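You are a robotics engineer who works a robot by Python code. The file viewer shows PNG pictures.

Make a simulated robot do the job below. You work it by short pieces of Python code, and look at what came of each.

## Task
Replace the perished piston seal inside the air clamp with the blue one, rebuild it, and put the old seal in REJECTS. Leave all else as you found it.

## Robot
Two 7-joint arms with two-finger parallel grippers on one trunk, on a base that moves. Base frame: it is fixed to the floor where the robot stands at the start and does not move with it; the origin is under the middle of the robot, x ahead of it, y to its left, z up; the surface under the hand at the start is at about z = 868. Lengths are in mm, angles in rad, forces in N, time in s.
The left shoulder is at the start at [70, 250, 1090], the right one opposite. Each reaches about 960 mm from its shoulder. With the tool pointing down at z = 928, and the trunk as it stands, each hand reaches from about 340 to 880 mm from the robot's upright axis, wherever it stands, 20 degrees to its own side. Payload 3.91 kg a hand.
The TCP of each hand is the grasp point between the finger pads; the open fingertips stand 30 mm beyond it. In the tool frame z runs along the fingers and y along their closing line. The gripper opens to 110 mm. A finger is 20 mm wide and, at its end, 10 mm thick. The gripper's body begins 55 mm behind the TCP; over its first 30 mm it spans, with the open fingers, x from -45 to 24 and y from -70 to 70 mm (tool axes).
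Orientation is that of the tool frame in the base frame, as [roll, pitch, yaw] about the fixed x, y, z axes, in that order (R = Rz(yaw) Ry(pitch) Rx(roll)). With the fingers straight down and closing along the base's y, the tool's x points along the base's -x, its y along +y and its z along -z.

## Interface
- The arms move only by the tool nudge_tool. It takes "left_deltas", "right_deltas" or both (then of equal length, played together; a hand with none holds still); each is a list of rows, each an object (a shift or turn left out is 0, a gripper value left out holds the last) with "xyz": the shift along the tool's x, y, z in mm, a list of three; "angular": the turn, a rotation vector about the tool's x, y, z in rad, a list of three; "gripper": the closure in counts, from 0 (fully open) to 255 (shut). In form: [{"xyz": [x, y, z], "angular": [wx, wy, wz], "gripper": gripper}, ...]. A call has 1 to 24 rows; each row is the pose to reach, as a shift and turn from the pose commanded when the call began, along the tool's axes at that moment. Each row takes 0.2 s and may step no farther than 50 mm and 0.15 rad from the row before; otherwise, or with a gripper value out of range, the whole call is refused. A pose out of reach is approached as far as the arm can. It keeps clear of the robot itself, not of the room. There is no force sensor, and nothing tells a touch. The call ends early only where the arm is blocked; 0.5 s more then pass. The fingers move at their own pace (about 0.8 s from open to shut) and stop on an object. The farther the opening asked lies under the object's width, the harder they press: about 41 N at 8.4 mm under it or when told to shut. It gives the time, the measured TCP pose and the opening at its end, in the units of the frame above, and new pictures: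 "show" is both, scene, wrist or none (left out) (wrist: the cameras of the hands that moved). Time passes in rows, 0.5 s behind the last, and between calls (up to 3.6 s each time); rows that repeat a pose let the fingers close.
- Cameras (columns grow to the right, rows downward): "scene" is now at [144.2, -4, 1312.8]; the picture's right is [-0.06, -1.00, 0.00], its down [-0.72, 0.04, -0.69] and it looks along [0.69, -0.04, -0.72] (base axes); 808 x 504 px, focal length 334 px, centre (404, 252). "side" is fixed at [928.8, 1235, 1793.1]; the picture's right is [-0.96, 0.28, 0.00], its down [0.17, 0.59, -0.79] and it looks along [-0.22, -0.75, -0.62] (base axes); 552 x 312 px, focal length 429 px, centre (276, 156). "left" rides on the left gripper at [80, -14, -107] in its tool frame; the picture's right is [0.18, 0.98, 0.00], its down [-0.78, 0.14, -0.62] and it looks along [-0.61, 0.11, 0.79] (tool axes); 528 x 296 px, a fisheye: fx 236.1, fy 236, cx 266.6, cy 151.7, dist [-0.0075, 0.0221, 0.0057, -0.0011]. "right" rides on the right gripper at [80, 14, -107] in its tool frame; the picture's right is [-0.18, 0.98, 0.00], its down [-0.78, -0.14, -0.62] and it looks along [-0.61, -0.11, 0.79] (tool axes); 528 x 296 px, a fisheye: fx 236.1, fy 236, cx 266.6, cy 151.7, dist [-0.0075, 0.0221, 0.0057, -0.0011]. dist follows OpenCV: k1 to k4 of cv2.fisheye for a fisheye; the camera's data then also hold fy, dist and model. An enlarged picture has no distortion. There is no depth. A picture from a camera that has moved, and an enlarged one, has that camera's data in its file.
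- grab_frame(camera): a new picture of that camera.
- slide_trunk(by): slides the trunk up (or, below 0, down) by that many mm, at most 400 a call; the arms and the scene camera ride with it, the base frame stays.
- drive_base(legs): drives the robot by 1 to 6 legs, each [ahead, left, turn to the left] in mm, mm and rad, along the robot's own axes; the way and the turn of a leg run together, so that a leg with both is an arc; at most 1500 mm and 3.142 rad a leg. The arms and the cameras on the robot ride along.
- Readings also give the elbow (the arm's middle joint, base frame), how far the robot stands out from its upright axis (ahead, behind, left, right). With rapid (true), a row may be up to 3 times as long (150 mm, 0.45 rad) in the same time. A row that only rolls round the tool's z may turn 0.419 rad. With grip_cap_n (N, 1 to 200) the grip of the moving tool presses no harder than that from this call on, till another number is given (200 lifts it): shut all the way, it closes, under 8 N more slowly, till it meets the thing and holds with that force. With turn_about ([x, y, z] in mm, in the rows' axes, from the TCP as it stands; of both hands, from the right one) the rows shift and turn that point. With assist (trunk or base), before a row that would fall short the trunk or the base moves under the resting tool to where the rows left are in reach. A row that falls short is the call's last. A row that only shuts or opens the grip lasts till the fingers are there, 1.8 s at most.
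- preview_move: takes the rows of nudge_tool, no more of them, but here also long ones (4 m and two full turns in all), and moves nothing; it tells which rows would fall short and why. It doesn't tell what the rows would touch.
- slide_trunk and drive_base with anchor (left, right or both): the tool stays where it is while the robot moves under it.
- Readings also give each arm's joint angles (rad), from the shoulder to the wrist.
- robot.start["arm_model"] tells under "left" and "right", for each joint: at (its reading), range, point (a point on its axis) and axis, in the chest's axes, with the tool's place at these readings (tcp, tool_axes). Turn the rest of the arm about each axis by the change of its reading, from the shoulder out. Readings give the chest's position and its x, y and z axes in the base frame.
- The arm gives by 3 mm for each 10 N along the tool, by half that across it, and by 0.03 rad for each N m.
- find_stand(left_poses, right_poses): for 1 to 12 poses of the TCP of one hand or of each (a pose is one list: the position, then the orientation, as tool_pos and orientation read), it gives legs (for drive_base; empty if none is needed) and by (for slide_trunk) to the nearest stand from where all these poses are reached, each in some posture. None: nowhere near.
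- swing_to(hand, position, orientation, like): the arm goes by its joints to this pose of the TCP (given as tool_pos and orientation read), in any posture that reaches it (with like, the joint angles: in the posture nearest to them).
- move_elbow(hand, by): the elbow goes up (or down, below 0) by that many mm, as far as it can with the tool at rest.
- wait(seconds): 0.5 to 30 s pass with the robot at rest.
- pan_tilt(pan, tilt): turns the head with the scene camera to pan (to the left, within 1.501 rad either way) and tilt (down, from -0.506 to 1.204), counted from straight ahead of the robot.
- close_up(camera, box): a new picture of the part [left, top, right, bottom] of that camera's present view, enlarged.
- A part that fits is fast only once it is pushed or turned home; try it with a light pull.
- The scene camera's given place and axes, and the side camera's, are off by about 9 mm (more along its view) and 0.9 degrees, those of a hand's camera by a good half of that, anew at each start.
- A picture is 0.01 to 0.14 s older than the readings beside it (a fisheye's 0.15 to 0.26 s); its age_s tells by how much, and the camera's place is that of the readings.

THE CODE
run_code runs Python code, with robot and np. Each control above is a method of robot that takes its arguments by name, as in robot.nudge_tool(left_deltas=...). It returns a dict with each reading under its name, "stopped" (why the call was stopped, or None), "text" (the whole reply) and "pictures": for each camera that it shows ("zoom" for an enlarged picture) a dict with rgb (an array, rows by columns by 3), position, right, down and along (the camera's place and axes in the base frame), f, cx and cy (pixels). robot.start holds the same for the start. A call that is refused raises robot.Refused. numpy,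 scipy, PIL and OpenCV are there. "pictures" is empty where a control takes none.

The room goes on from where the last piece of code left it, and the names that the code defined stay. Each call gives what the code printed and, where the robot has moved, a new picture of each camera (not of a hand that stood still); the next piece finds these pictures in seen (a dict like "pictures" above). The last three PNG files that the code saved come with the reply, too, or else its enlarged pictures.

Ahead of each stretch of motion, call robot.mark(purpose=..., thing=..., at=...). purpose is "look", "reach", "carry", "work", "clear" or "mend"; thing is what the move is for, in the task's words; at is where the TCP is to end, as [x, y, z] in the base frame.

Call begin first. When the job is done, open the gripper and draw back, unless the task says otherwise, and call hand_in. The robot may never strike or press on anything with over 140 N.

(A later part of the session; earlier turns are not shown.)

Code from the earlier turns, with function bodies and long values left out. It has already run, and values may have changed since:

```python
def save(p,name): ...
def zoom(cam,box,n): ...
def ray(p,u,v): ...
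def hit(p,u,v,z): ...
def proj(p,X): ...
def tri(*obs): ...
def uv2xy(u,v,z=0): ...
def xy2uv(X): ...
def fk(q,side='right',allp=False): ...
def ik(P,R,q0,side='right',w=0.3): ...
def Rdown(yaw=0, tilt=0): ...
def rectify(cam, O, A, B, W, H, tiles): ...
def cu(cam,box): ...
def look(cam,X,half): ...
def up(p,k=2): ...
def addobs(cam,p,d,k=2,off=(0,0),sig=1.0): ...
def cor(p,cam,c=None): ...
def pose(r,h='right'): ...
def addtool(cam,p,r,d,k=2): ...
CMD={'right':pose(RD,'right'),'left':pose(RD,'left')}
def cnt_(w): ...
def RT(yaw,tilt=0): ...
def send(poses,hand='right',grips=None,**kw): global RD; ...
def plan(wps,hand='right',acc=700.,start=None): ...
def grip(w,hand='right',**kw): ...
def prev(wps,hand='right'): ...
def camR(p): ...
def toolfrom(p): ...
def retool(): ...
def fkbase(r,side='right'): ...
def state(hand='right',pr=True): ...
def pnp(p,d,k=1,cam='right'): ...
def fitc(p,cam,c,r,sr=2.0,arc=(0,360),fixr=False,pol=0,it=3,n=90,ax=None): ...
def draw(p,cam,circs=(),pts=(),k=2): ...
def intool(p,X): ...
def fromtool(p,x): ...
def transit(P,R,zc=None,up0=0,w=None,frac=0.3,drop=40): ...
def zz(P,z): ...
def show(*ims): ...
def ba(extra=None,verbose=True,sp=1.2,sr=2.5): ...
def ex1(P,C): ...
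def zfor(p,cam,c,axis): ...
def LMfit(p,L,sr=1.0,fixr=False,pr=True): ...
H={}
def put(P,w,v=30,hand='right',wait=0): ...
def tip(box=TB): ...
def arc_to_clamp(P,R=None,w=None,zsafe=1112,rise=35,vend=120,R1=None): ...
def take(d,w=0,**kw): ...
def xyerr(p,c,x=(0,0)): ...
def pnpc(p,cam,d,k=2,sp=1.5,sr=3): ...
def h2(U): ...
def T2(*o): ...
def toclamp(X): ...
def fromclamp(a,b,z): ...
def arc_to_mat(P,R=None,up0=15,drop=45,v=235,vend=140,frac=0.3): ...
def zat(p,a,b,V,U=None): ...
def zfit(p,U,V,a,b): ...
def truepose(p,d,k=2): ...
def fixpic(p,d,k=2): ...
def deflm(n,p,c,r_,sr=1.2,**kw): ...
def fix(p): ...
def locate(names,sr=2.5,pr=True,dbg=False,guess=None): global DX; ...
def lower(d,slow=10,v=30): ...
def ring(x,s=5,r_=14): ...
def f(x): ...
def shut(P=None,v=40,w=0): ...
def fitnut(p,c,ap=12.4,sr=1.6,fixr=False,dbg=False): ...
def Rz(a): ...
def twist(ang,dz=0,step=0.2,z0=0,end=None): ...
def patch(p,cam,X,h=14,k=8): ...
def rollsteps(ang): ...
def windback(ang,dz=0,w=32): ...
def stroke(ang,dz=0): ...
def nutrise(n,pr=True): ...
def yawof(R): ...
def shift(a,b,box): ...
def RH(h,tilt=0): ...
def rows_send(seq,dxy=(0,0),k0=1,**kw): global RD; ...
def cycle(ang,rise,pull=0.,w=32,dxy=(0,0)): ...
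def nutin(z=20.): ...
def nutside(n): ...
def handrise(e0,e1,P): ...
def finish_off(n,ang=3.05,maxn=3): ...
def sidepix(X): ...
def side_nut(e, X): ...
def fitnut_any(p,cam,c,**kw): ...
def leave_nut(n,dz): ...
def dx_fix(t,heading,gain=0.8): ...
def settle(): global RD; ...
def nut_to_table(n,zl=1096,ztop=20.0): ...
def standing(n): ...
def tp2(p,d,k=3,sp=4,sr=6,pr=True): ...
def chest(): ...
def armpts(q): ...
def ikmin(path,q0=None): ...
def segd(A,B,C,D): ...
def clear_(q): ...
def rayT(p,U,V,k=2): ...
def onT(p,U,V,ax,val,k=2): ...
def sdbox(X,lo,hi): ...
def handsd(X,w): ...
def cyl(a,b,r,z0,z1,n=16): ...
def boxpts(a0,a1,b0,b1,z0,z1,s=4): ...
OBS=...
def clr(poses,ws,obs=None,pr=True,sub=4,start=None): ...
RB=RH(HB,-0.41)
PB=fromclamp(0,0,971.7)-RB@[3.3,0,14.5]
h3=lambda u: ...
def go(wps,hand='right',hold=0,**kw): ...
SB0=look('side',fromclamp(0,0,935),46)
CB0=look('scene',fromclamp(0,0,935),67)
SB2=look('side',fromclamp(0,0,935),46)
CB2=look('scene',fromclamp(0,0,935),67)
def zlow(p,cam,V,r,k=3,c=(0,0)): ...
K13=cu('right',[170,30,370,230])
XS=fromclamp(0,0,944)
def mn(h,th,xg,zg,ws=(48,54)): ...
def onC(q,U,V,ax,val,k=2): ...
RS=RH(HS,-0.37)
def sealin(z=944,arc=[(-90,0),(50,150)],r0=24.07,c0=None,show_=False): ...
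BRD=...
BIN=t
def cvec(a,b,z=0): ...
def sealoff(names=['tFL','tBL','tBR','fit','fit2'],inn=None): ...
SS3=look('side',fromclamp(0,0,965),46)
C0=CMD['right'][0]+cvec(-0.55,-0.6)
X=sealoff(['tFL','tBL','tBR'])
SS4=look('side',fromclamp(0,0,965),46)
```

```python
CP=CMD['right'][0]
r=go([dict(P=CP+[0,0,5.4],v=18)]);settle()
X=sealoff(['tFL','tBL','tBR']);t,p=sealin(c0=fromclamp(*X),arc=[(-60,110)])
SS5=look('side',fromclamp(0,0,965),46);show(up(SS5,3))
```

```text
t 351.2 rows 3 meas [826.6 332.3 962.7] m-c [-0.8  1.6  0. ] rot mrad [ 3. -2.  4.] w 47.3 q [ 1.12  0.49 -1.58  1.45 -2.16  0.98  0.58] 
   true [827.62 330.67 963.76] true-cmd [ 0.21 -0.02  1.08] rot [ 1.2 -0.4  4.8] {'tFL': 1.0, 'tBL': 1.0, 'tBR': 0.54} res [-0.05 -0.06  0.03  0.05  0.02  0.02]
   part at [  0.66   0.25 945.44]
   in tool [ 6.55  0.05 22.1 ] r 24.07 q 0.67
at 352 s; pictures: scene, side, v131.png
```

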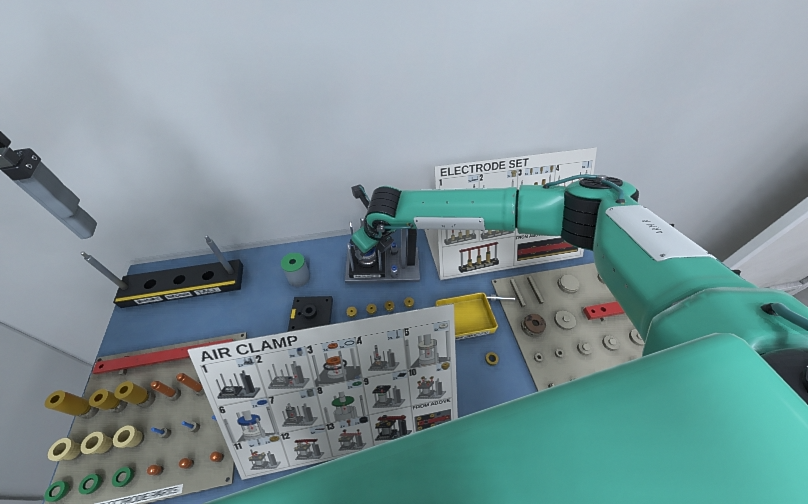

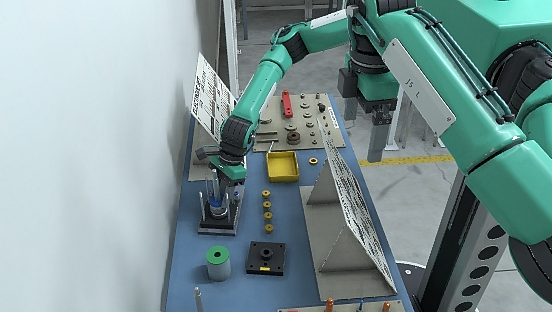

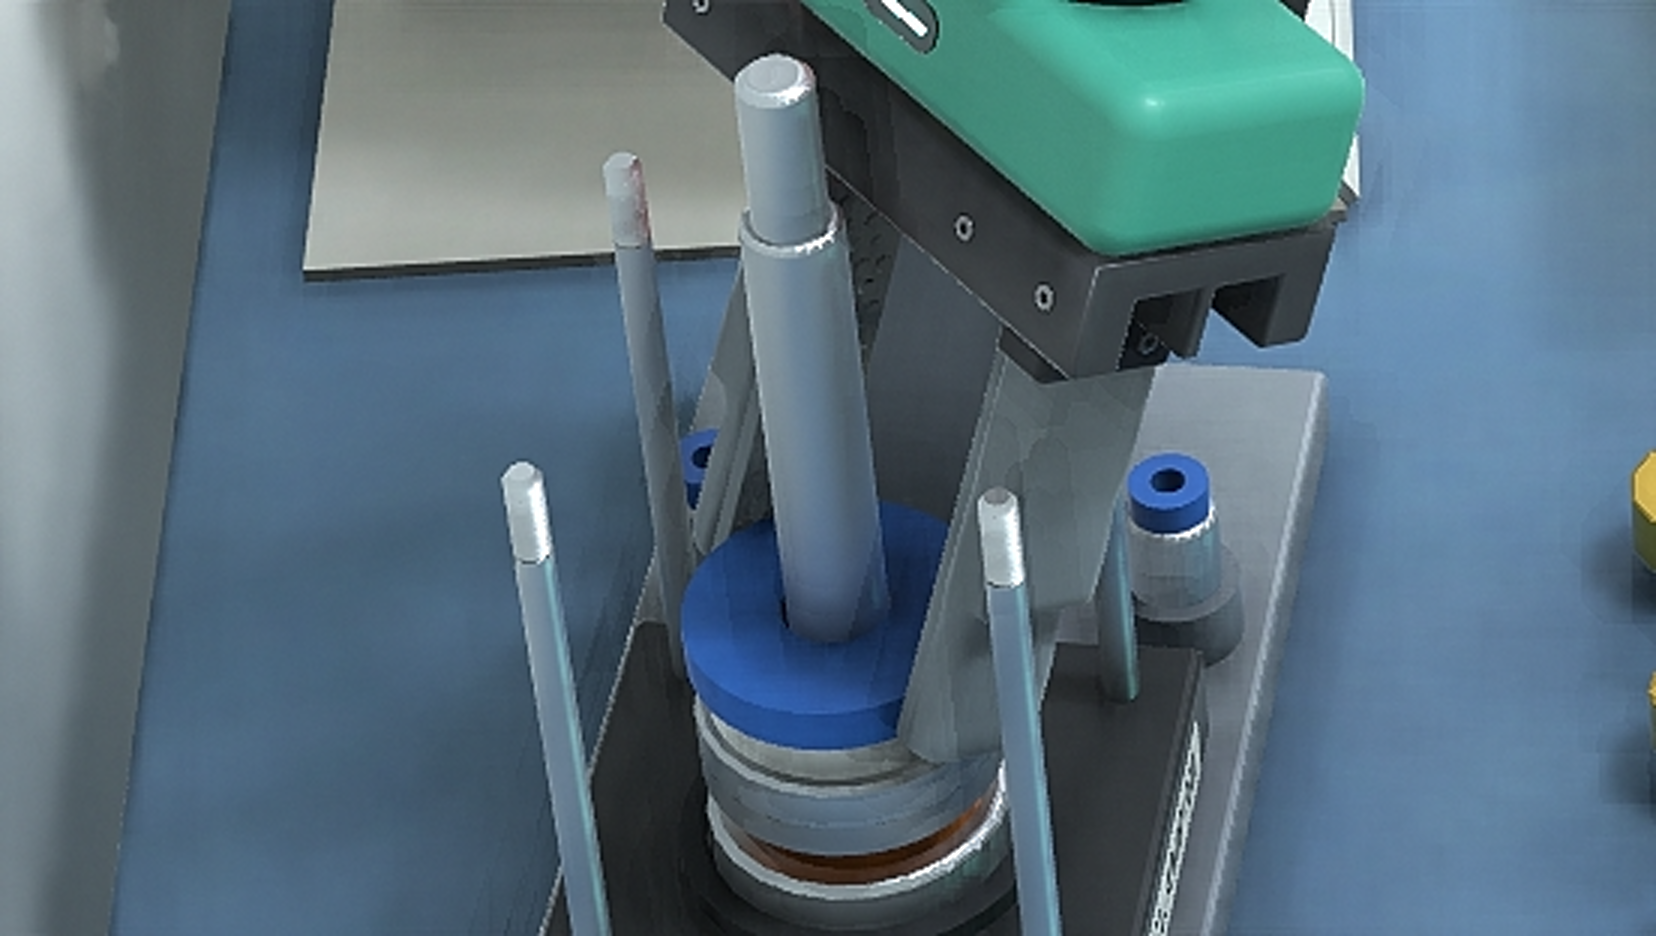

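```python
C0=CMD['right'][0]+cvec(-0.45,-0.25);zs=960.9
r=go([dict(P=np.r_[C0[:2],zs+11],v=50),dict(P=np.r_[C0[:2],zs+11.01],v=5),dict(P=np.r_[C0[:2],zs+2],v=35,b=1),dict(P=np.r_[C0[:2],zs-7],v=18)]);settle()
X=sealoff(['tFL','tBL','tBR']);t,p=sealin(c0=fromclamp(*X),arc=[(-60,110)]);print(toclamp(fromtool(fix(p),t)))
r=go([dict(P=np.r_[C0[:2],zs+1.6],v=20)]);settle()
X=sealoff(['tFL','tBL','tBR']);t,p=sealin(c0=fromclamp(*X),arc=[(-60,110)]);print(toclamp(fromtool(fix(p),t)))
SS6=look('side',fromclamp(0,0,965),46);show(up(SS6,3))
```

```text
t 353.0 rows 6 meas [826.4 332.6 960.8] m-c [-0.5  2.   6.9] rot mrad [ 5. -8.  5.] w 47.3 q [ 1.12  0.49 -1.6   1.45 -2.16  0.96  0.59] 
   true [826.82 330.76 962.12] true-cmd [-0.08  0.14  8.22] rot [ 5.  -8.5  4.8] {'tFL': 1.0, 'tBL': 0.96, 'tBR': 0.63} res [-0.04 -0.08 -0.01  0.08  0.06 -0.  ]
   part at [ -0.     0.16 943.92]
   in tool [ 7.35  0.44 20.45] r 24.34 q 0.67
[  0.39  -0.01 945.86]
t 354.7 rows 4 meas [826.8 333.2 962.5] m-c [-0.1  2.6  0. ] rot mrad [ 3. -1.  5.] w 47.3 q [ 1.13  0.49 -1.6   1.46 -2.16  0.98  0.59] 
   true [827.03 331.01 963.34] true-cmd [0.13 0.39 0.84] rot [ 3.5 -1.4  5. ] {'tFL': 1.0, 'tBL': 1.0, 'tBR': 0.61} res [-0.03 -0.1  -0.02  0.09  0.06 -0.01]
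   part at [ -0.01   0.41 945.04]
   in tool [ 7.41  0.52 20.62] r 24.54 q 0.6
[  0.53   0.26 946.84]
at 355 s; pictures: scene, side, v132.png
```

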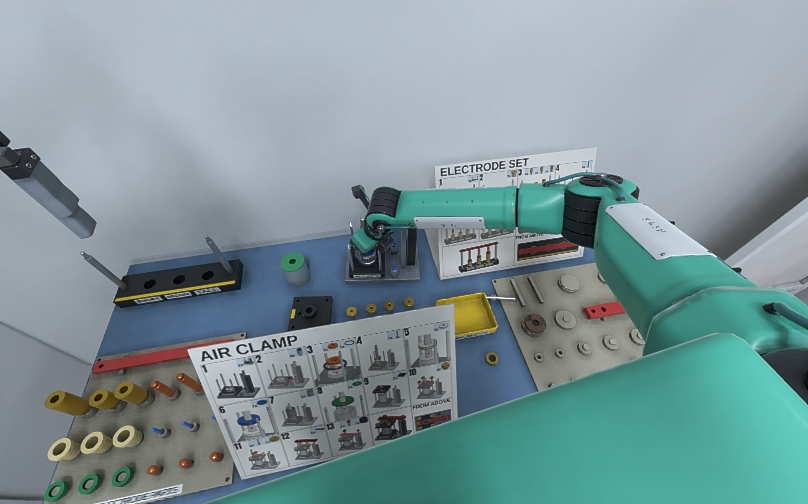

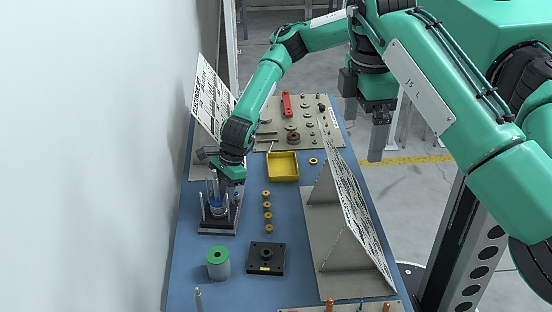

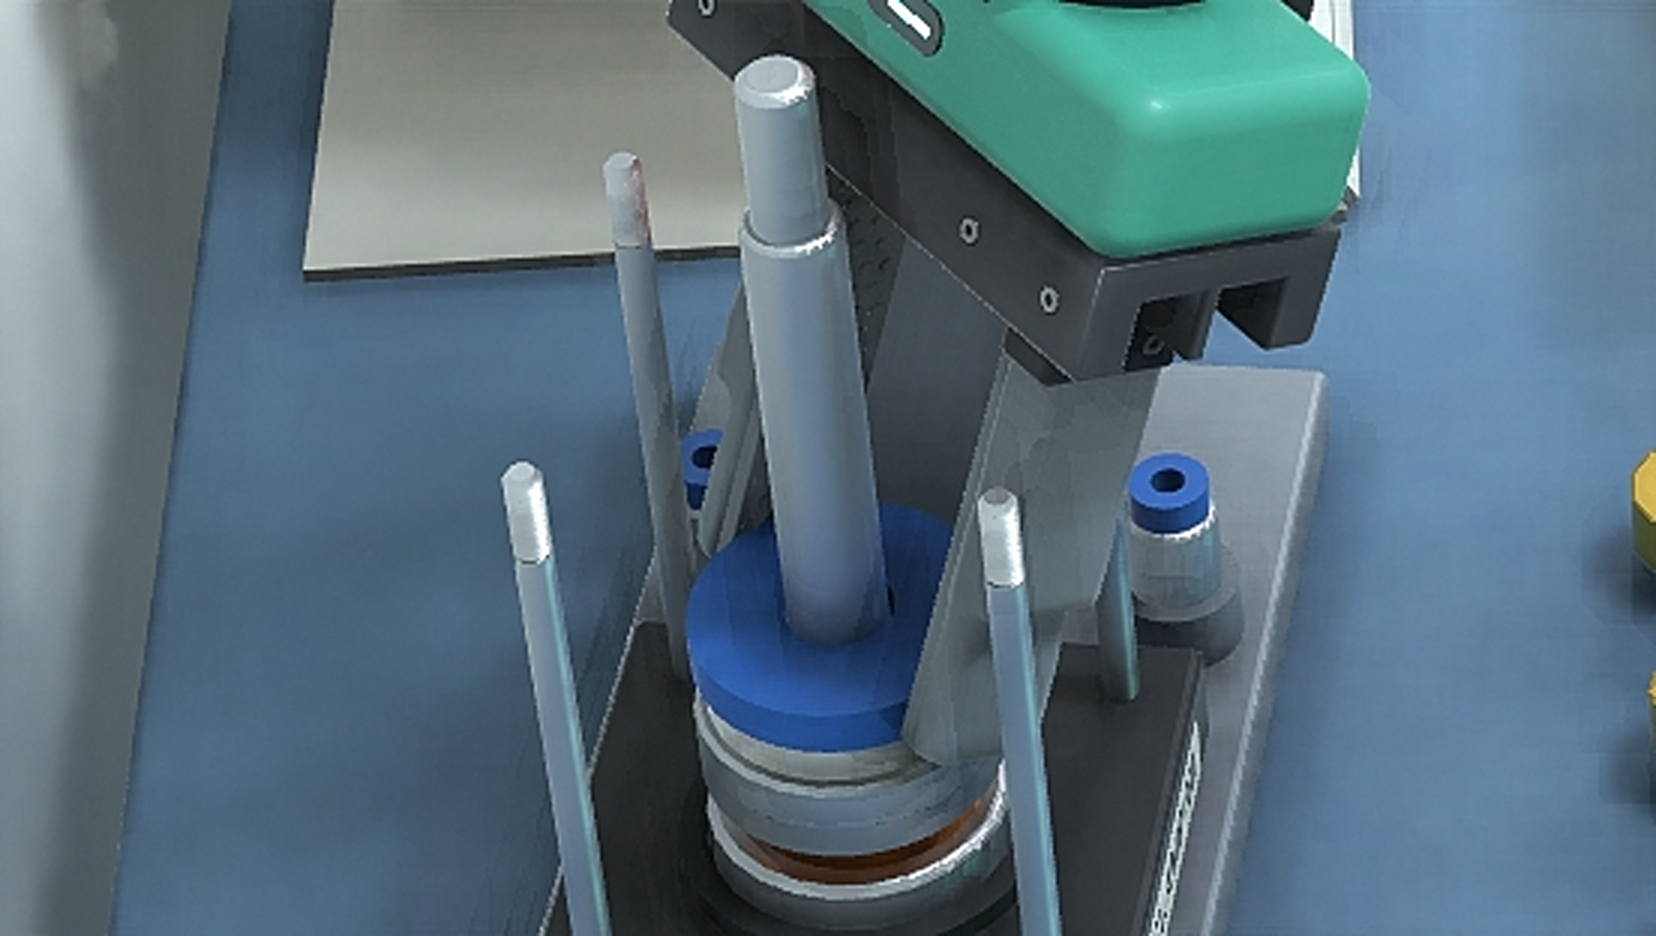

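```python
A=np.r_[(CMD['right'][0]+cvec(0.1,-0.3))[:2],zs-0.5]
r=put(A,53,v=15);H['blue']=CMD['right']
t,p=sealin(c0=XS,arc=[(-90,0),(50,150)]);K18=cu('right',[150,10,390,250])
E=H['barrel'][0]+[0,0,24]
robot.mark(purpose='reach',thing='barrel with its gasket',at=[float(x) for x in H['barrel'][0]])
WP=[dict(P=A+[0,0,40],v=90,b=10),dict(P=A+[0,0,150],v=200,b=20),dict(P=np.r_[E[:2]+(A[:2]-E[:2])*0.3,1100],R=RB,b=55,w=72),dict(P=np.r_[E[:2],1060],b=40),dict(P=E,v=160)]
pp,gs=plan(WP);print(len(pp),gs);clr(pp,53,{**OBS,**BRD},start=CMD['right']);clr(pp[6:],72,{**OBS,**BRD});prev(WP)
print([round(p_[0][2]) for p_ in pp])
```

```text
t 356.1 rows 3 meas [826.1 330.9 960.1] m-c [-0.8  0.6 -0.3] rot mrad [1. 1. 5.] w 53.4 q [ 1.12  0.49 -1.6   1.45 -2.16  0.97  0.59] 
   in tool [ 7.02 -0.07 21.62] r 24.0 q 0.85
16 [None, None, None, None, None, 88, 88, 88, 88, 88, 88, 88, 88, 88, 88, 88]
{'rod': (4.2, 'body', 0), 'fork': (3.0, 'body', 0), 'tFL': (5.9, 'fing', 2), 'tBL': (48.4, 'tip', 0), 'tFR': (3.6, 'body', 0), 'tBR': (5.3, 'fing', 1), 'elb': (107.3, 'body', 0), 'airb': (166.8, 'wrist', 0), 'wall': (91.1, 'cam', 4)}
{'rod': (26.0, 'tip', 0), 'fork': (102.6, 'tip', 0), 'tFL': (66.9, 'box', 9), 'tBL': (70.6, 'tip', 2), 'tFR': (98.1, 'tip', 0), 'tBR': (81.6, 'tip', 0), 'elb': (157.3, 'body', 0), 'airb': (200.3, 'body', 0), 'wall': (92.0, 'body', 9)}
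16 every row is in reach
[972, 989, 1014, 1052, 1090, 1109, 1107, 1106, 1104, 1102, 1097, 1074, 1042, 1011, 981, 969]
at 356 s; pictures: scene, right, side, 764_zoom.png, 765_zoom.png
```

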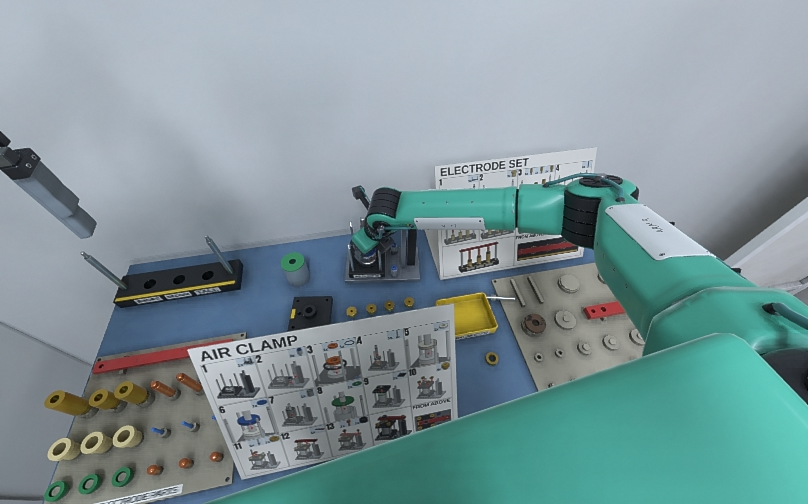

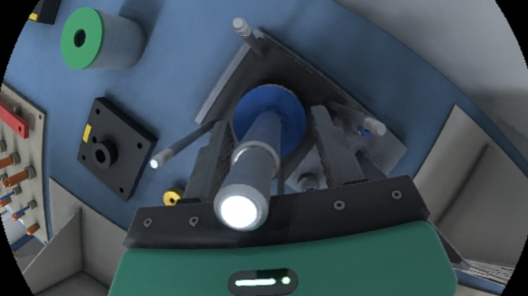

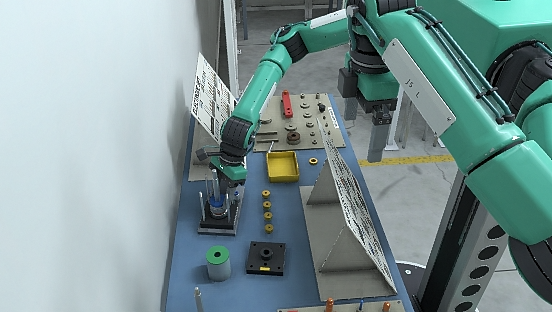

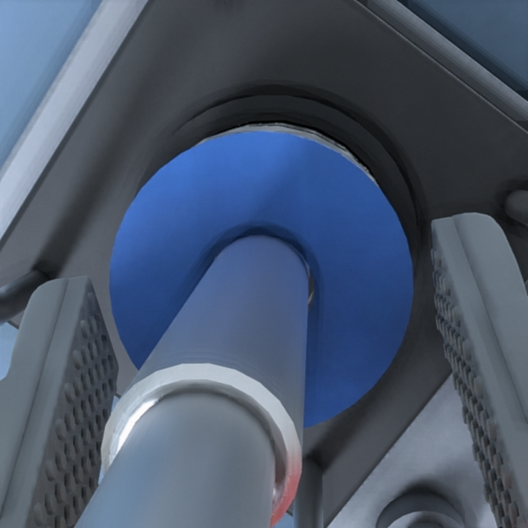

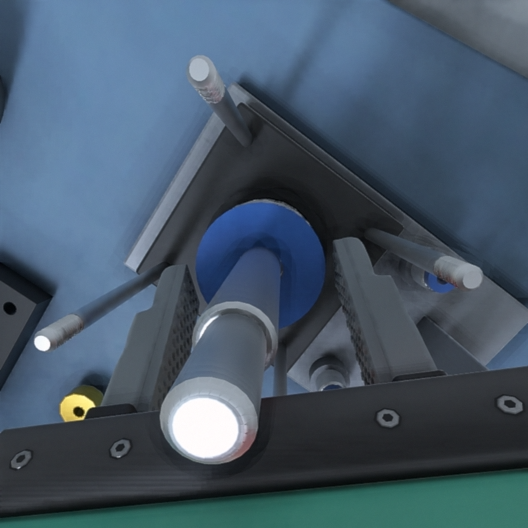

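```python
r=go(WP);settle();state()
def ringin(c0,r0,arc,box=[200,55,340,195],show_=False,sr=2.5,**kw):
    p=cu('right',box);c,r_,qq=fitc(p,'right',c0,r0,sr=sr,arc=arc,**kw);o=cor(p,'right')['position'];X=o+(c-o)*r0/r_
    t=intool(p,X);print('   in tool',t.round(2),'r',round(r_,2),'q',round(qq,2))
    if show_: show(draw(p,'right',[(c,r_)],k=2))
    return t,p
c,r_,qq=fitc(K13,'right',fromtool(K13,[3.35,0,14.5]),28.9,sr=1.5,arc=[(10,130),(190,310)]);o=cor(K13,'right')['position'];GIN0=intool(K13,o+(c-o)*28.9/r_);print('before',GIN0,r_,qq)
XG=fromtool(K13,GIN0);print(XG)
t,p=ringin(XG,28.9,[(0,360)],show_=True);print(fromtool(p,t))
P,R=toolfrom(p);d=R@(t-GIN0);print(d)
SS7=look('side',fromclamp(0,0,965),46);show(up(SS7,3));a=look('scene',XG-[0,0,30],40);show(up(a,2))
```

```text
t 359.8 rows 16 meas [872.7 514.1 969.8] m-c [-0.7  2.3  0.8] rot mrad [-4.  1.  2.] w 72.6 q [ 1.14  0.07 -1.54  0.97 -1.75  0.96 -0.45] 
   cam-tool [872.7 513.7 969.9] cam-c [-0.6  2.   0.9] rot [-3.  0.  2.]
before [ 3.38 -0.07 14.91] 28.829165939957804 1.0
[876.08 520.46 933.11]
   in tool [-6.03 -0.31 37.84] r 28.84 q 1.0
[875.85 522.64 932.73]
[ -0.06   0.48 -24.79]
at 360 s; pictures: scene, right, side, v133.png, v134.png, v135.png
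```

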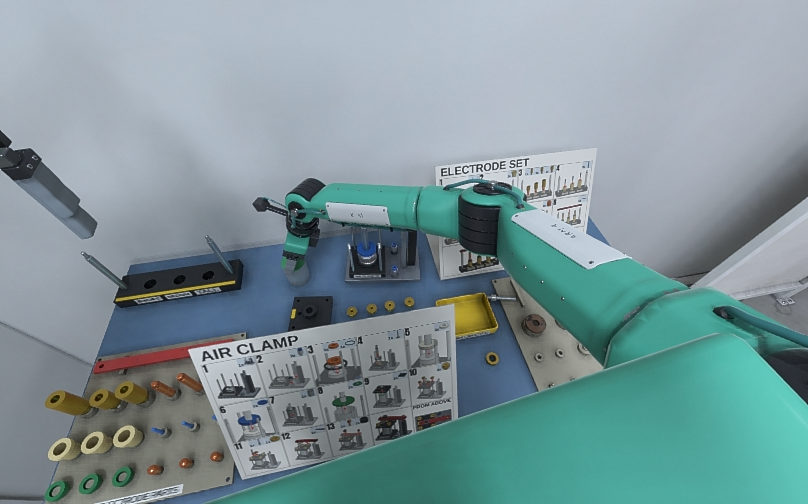

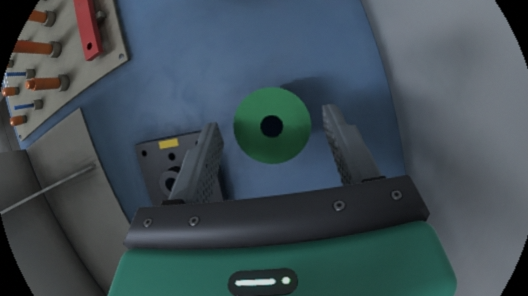

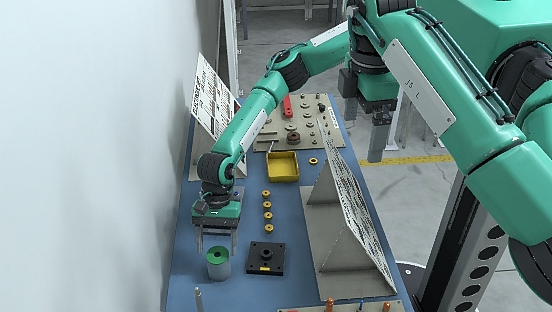

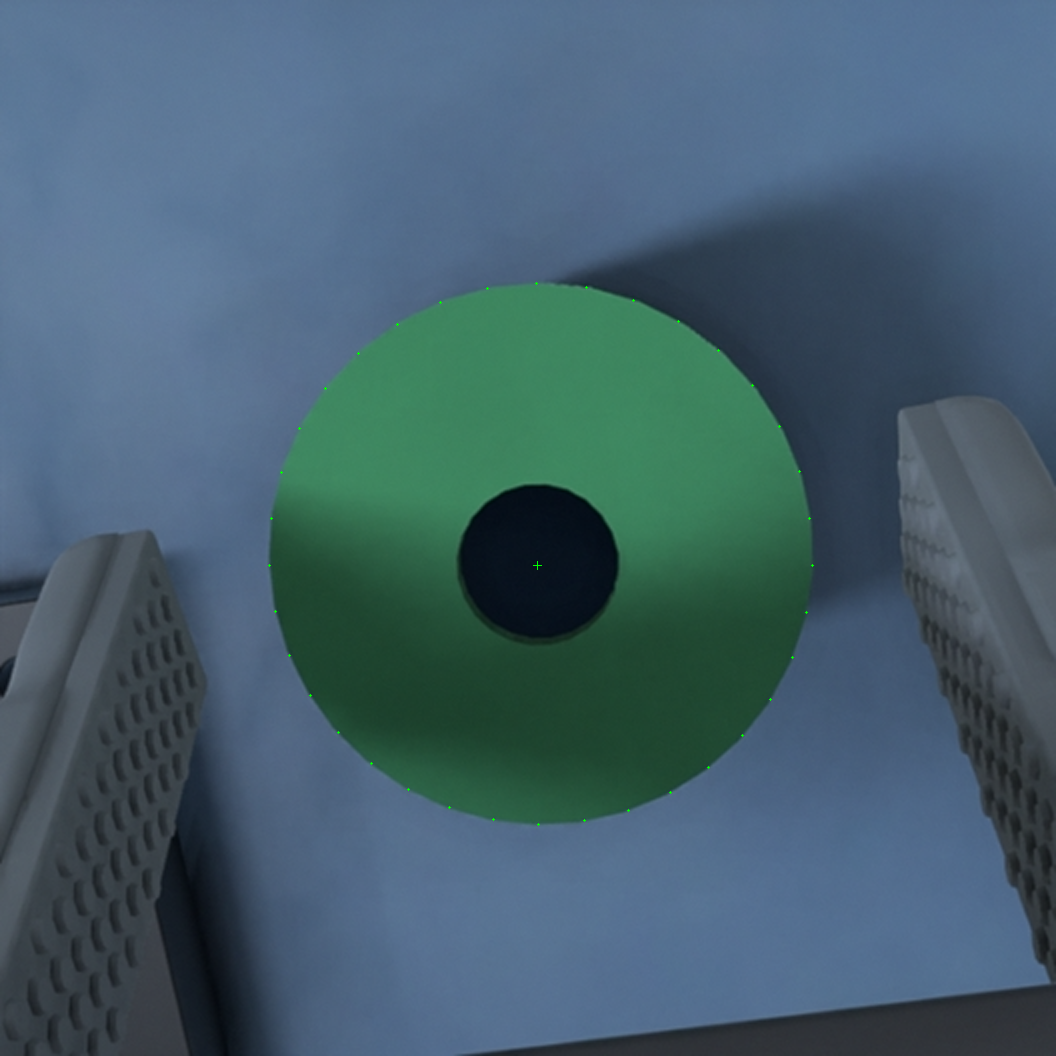

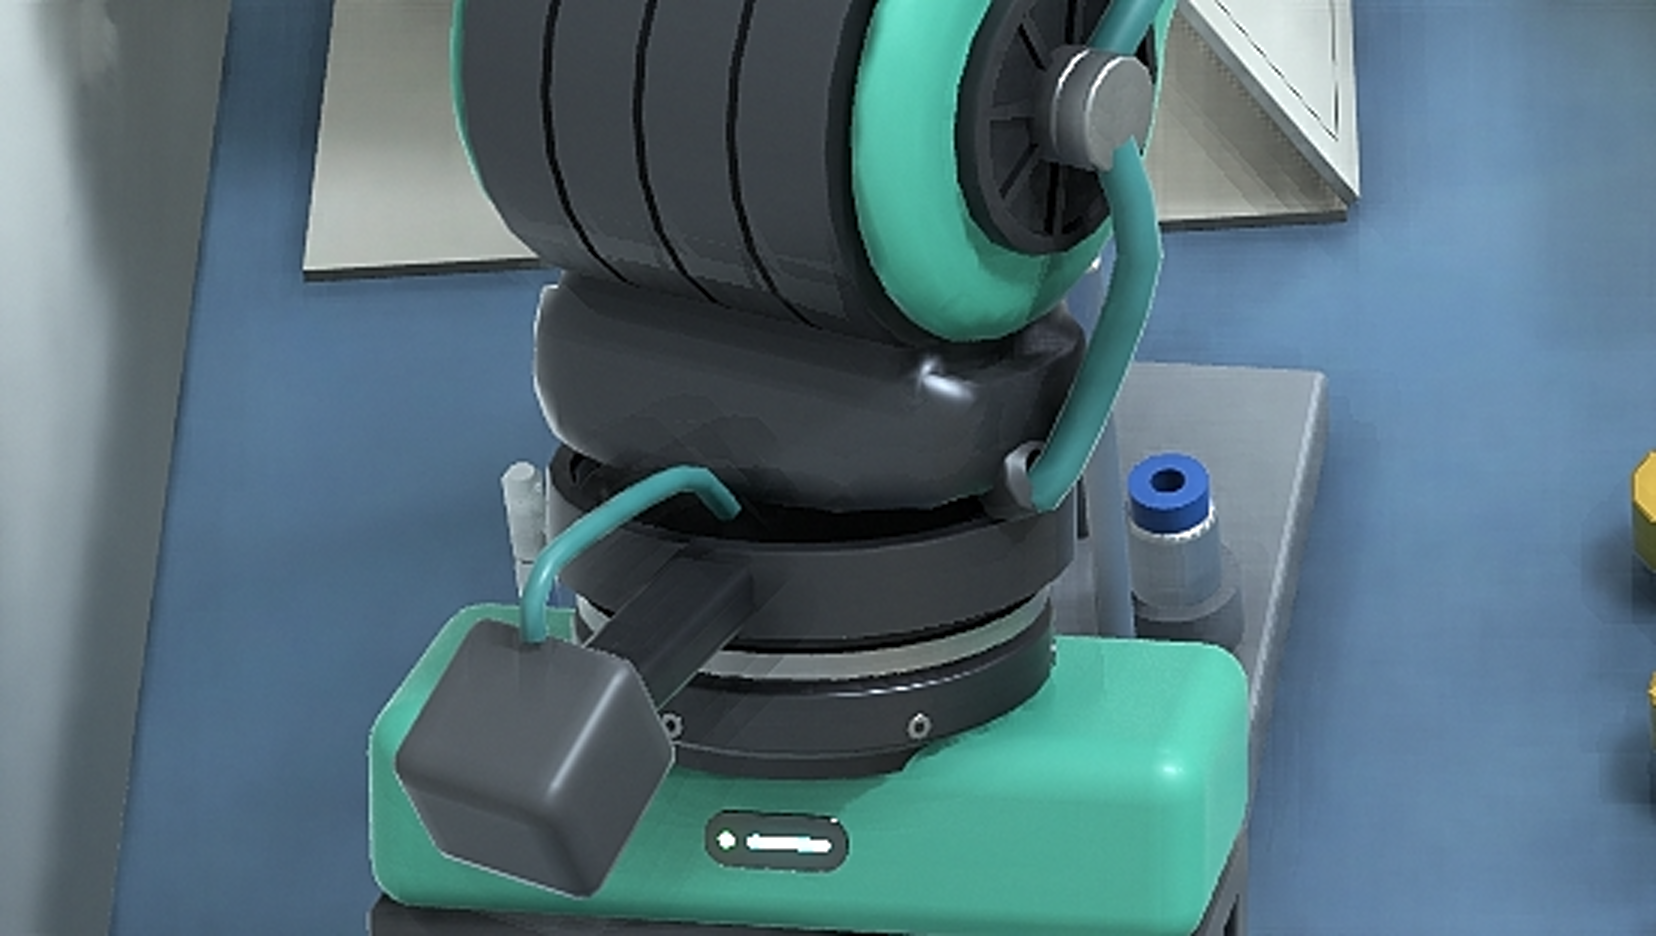

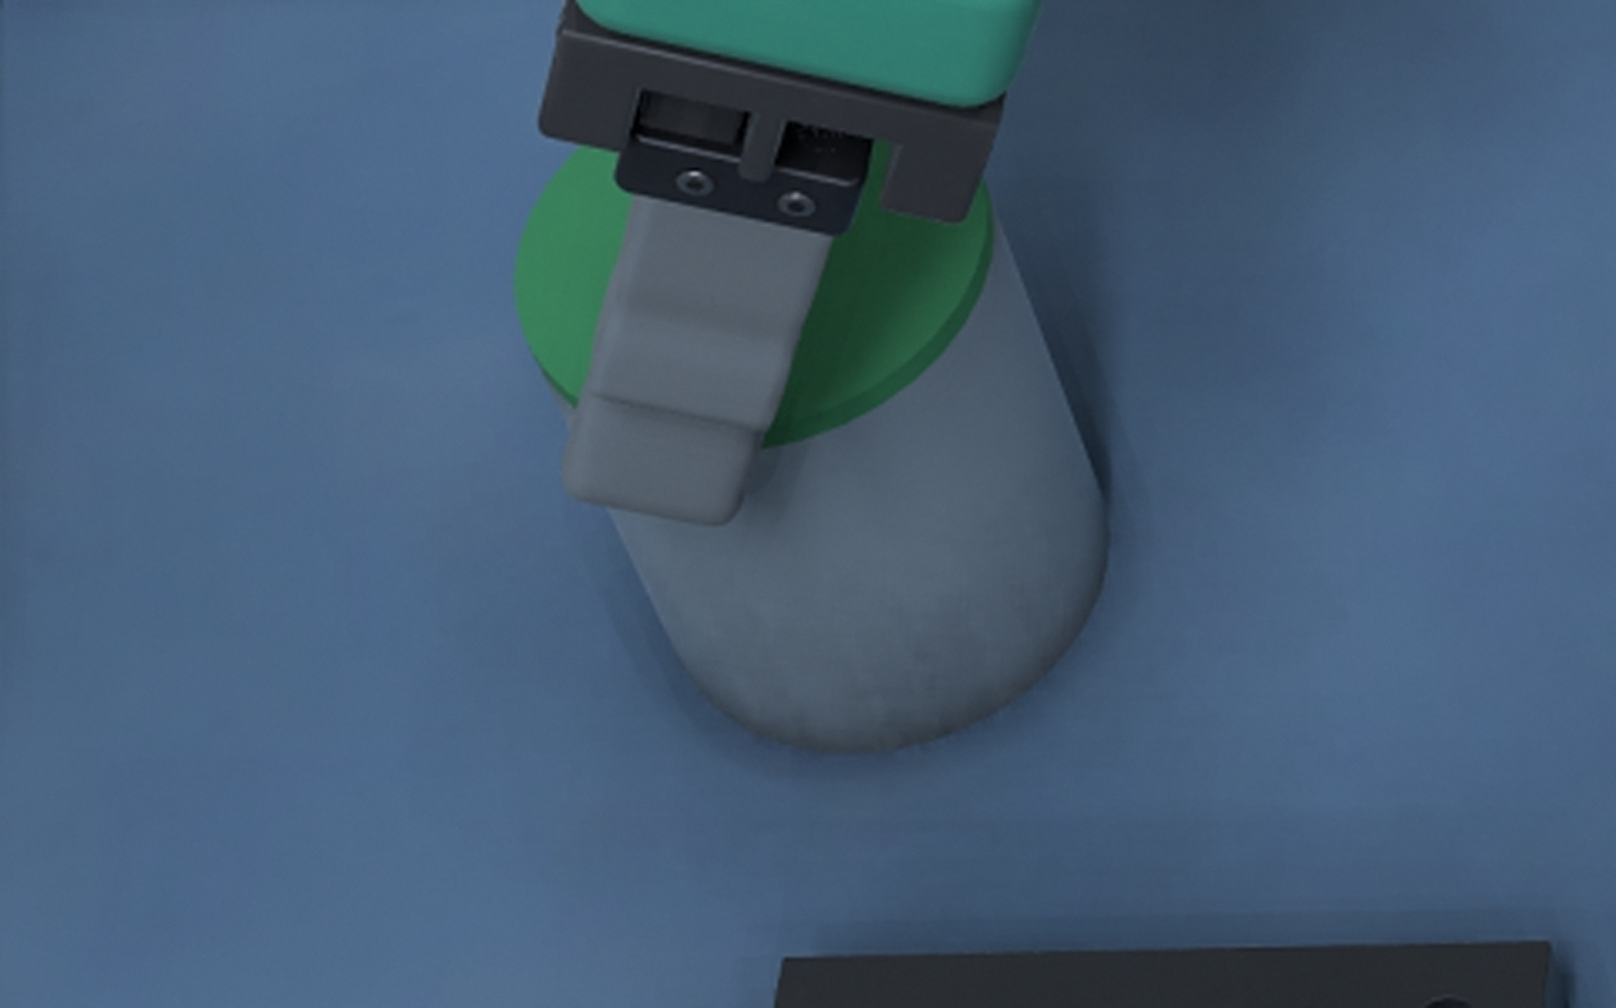

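```python
r=go([dict(P=CMD['right'][0]+d,v=65,w=65)]);settle()
t,p=ringin(XG,28.9,[(10,130),(190,310)]);P,R=toolfrom(p);d=R@(t-GIN0);print(d)
if np.linalg.norm(d[:2])<0.8 and abs(d[2])<1.2:
    r=grip(0);t,p=ringin(XG,28.9,[(10,130),(190,310)]);GIN=t;state()
a=look('side',XG-[0,0,30],46);show(up(a,3))
```

```text
t 361.2 rows 3 meas [872.8 513.7 944.4] m-c [-0.5  1.5  0.2] rot mrad [-4.  1.  1.] w 65.3 q [ 1.11  0.04 -1.55  0.91 -1.75  0.92 -0.49] 
   in tool [ 3.47  0.83 14.04] r 28.9 q 1.0
[ 0.74 -0.57  0.83]
at 362 s; pictures: scene, right, side, v136.png
```

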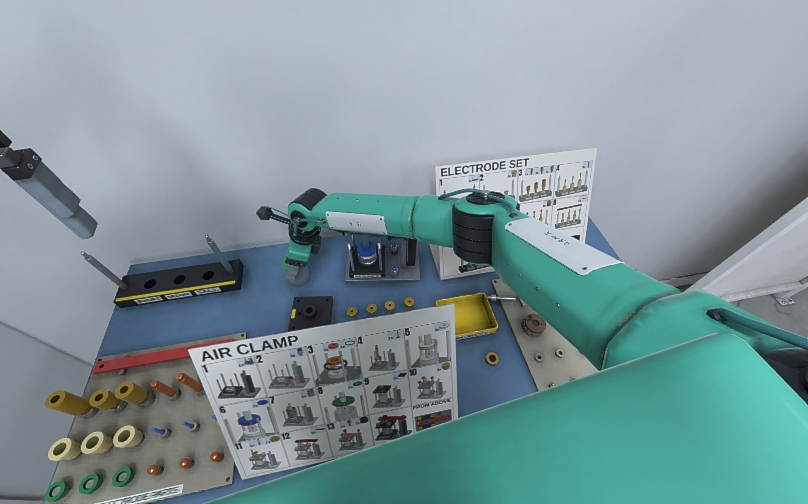

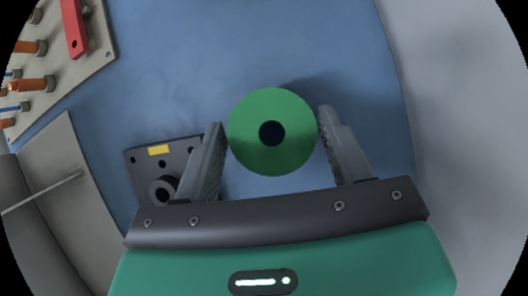

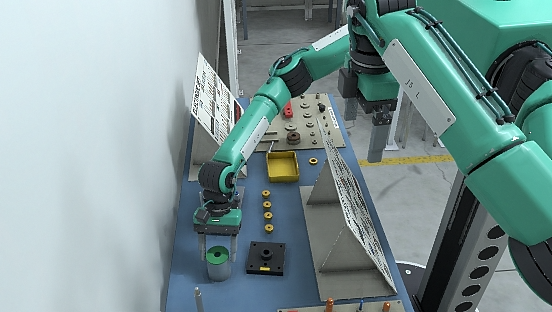

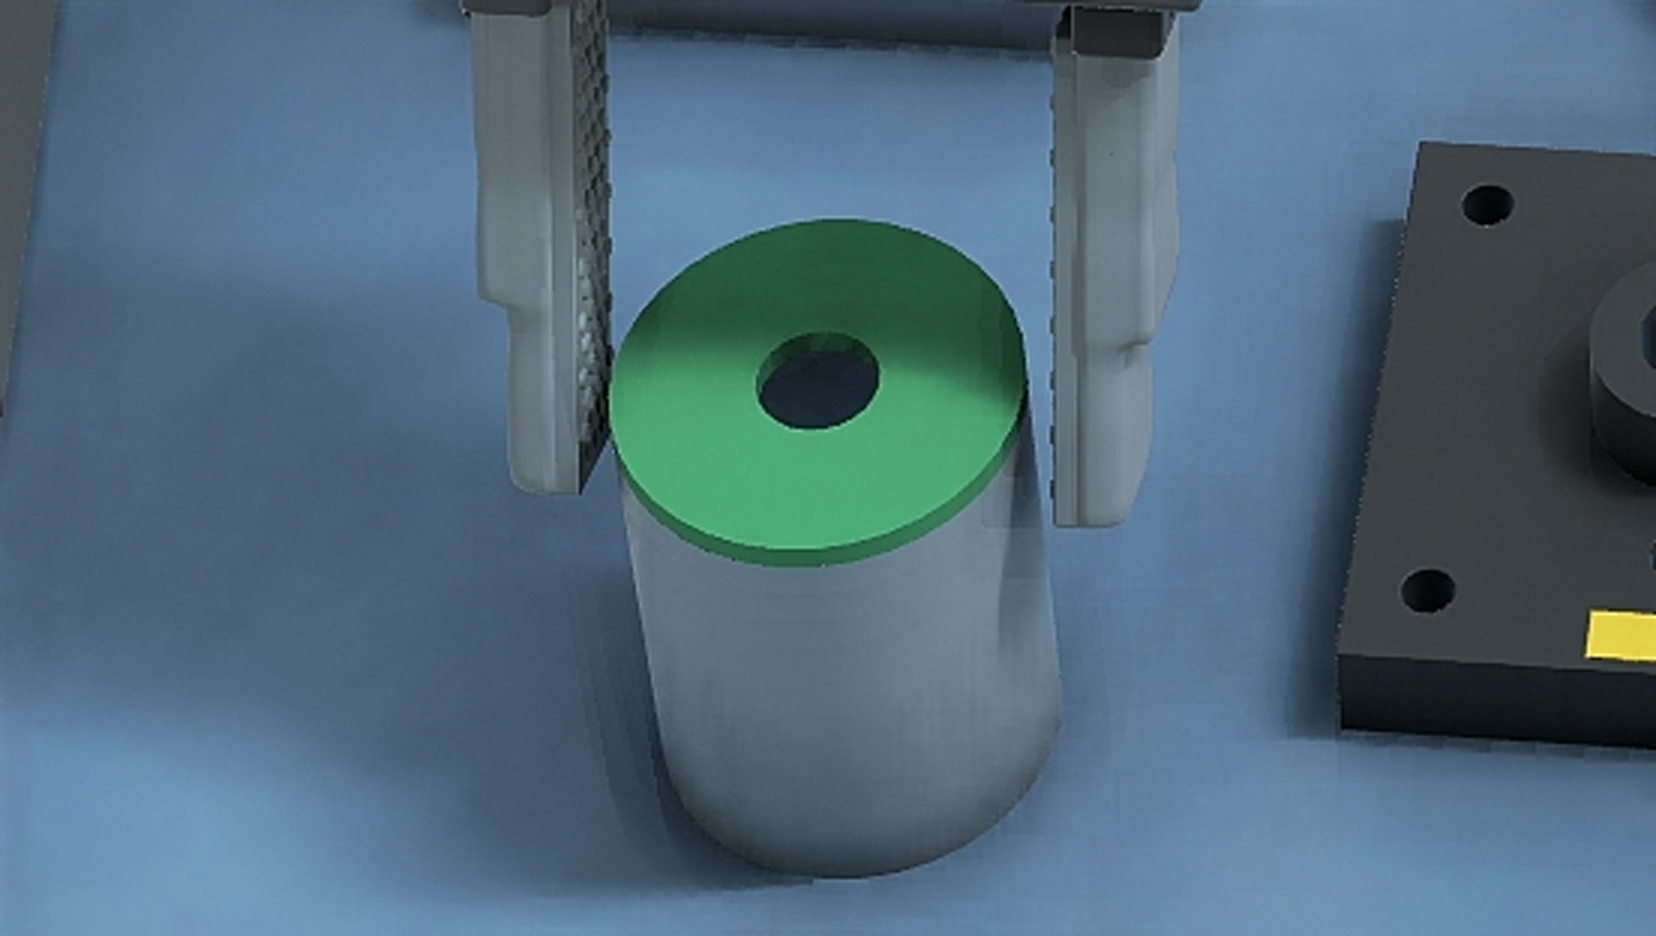

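```python
r=shut(CMD['right'][0]+[0.7,-0.55,0.6],v=20)
t,p=ringin(XG,28.9,[(10,130),(190,310)]);GIN=t;Pb,Rb=state();AXB=Rb.T@[0,0,1]
assert 56<r['right_width']<59
A=CMD['right'][0];E=fromclamp(0,0,1053+10)-RB@GIN-np.array([0,0,0.7])
robot.mark(purpose='carry',thing='barrel with its gasket',at=[float(x) for x in PB])
WP=[dict(P=A+[0,0,15],v=70,b=5),dict(P=np.r_[A[:2],1160],b=60,v=200),dict(P=np.r_[E[:2],1162],b=12,v=170),dict(P=np.r_[E[:2],1135],v=70,b=5),dict(P=E,v=90)]
pp,gs=plan(WP);print(len(pp),E)
for P,R in pp: print(toclamp(P+R@GIN-[0,0,74.5]).round(0),end='')
prev(WP)
```

```text
t 363.5 rows 5 meas [873.4 514.2 944.9] m-c [-0.6  2.5  0.1] rot mrad [-1.  3.  2.] w 57.5 q [ 1.11  0.04 -1.54  0.9  -1.74  0.92 -0.5 ] 
   in tool [ 3.63 -0.04 14.72] r 28.94 q 1.0
   cam-tool [874.3 512.7 945.4] cam-c [0.3 1.  0.6] rot [-2.  2.  1.]
17 [ 836.52  327.74 1074.35]
[-31. 185. 868.][-31. 185. 896.][-31. 185. 935.][-31. 185. 974.][ -31.  185. 1013.][ -30.  177. 1049.][ -25.  150. 1071.][ -20.  117. 1074.][ -14.   85. 1075.][  -9.   52. 1075.][  -3.   19. 1075.][  -0.    0. 1065.][   0.    0. 1051.][   0.    0. 1035.][   0.    0. 1017.][   0.    0. 1000.][  0.   0. 988.]17 every row is in reach
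at 364 s; pictures: scene, right, side, 786_zoom.png
```

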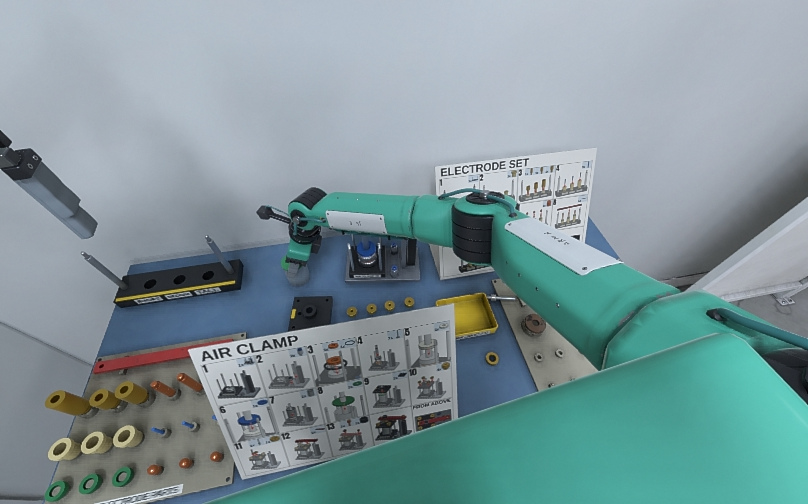

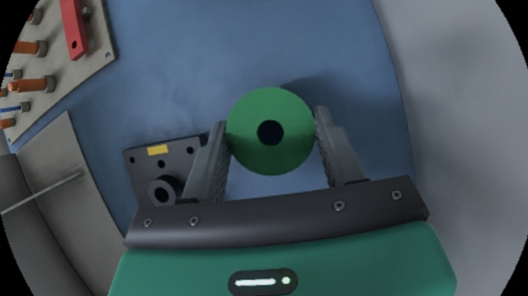

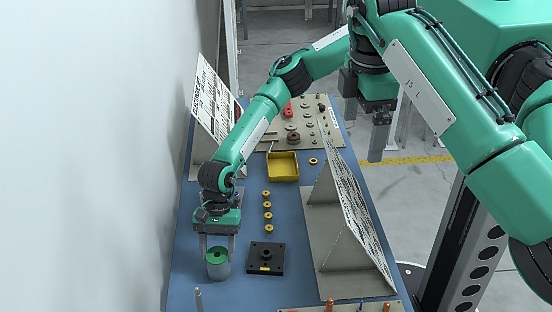

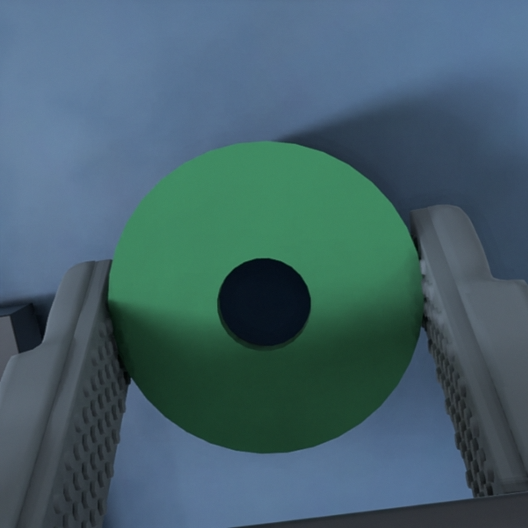

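```python
r=go(WP);settle()
X=sealoff(['tFL','tBL','tFR','fit2'],GIN);t,p=ringin(fromclamp(*X),28.9,[(10,130),(190,310)])
def barrelfoot(z,pr=True,sh=False):
    out=[]
    for cam,half,arc,k in [('side',46,[(25,140)],3),('scene',67,[(110,235)],2)]:
        p=look(cam,fromclamp(0,0,935),half);c,r_,qq=fitc(p,cam,fromclamp(0,0,z),29,sr=2.5,arc=arc,fixr=True)
        out.append(toclamp(c));
        if pr: print('   ',cam,toclamp(c).round(2),round(qq,2))
        if sh: show(draw(p,cam,[(c,29)],k=k))
    return out
for nm,p_,cam,arc,z in [('side seated',SB0,'side',[(25,140)],897.2),('scene seated',CB0,'scene',[(110,235)],897.2),('side +68',SB2,'side',[(25,140)],965.5),('scene +68',CB2,'scene',[(110,235)],965.5)]:
    c,r_,qq=fitc(p_,cam,fromclamp(0,0,z),29,sr=2.5,arc=arc,fixr=True);print(nm,toclamp(c).round(2),round(qq,2))
barrelfoot(X[2]-74.5,sh=True);show(up(p,2))
```

```text
t 367.4 rows 17 meas [ 835.   327.4 1074.5] m-c [-1.5 -0.3  0.1] rot mrad [-1.  3.  2.] w 57.5 q [ 1.25  0.56 -1.47  1.46 -1.66  1.09 -0.46] 
   true [ 835.46  327.53 1074.54] true-cmd [-1.06 -0.21  0.19] rot [-0.5  1.8  0.5] {'tFL': 1.0, 'tBL': 1.0, 'tFR': 0.51, 'fit2': 0.79} res [ 0.1   0.04  0.09  0.04 -0.42  0.05  0.01 -0.14]
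   part at [  -0.94   -0.59 1062.48]
   in tool [ 3.69 -0.05 14.64] r 28.97 q 0.97
side seated [  0.16  -0.26 897.2 ] 0.54
scene seated [  1.81   0.31 897.2 ] 0.94
side +68 [ -0.1   -0.53 965.5 ] 0.82
scene +68 [  1.05  -0.13 965.5 ] 0.94
    side [ -0.31  -2.08 987.98] 0.79
    scene [  1.4   -0.34 987.98] 0.97
at 368 s; pictures: scene, right, side, v137.png, v138.png, v139.png
```

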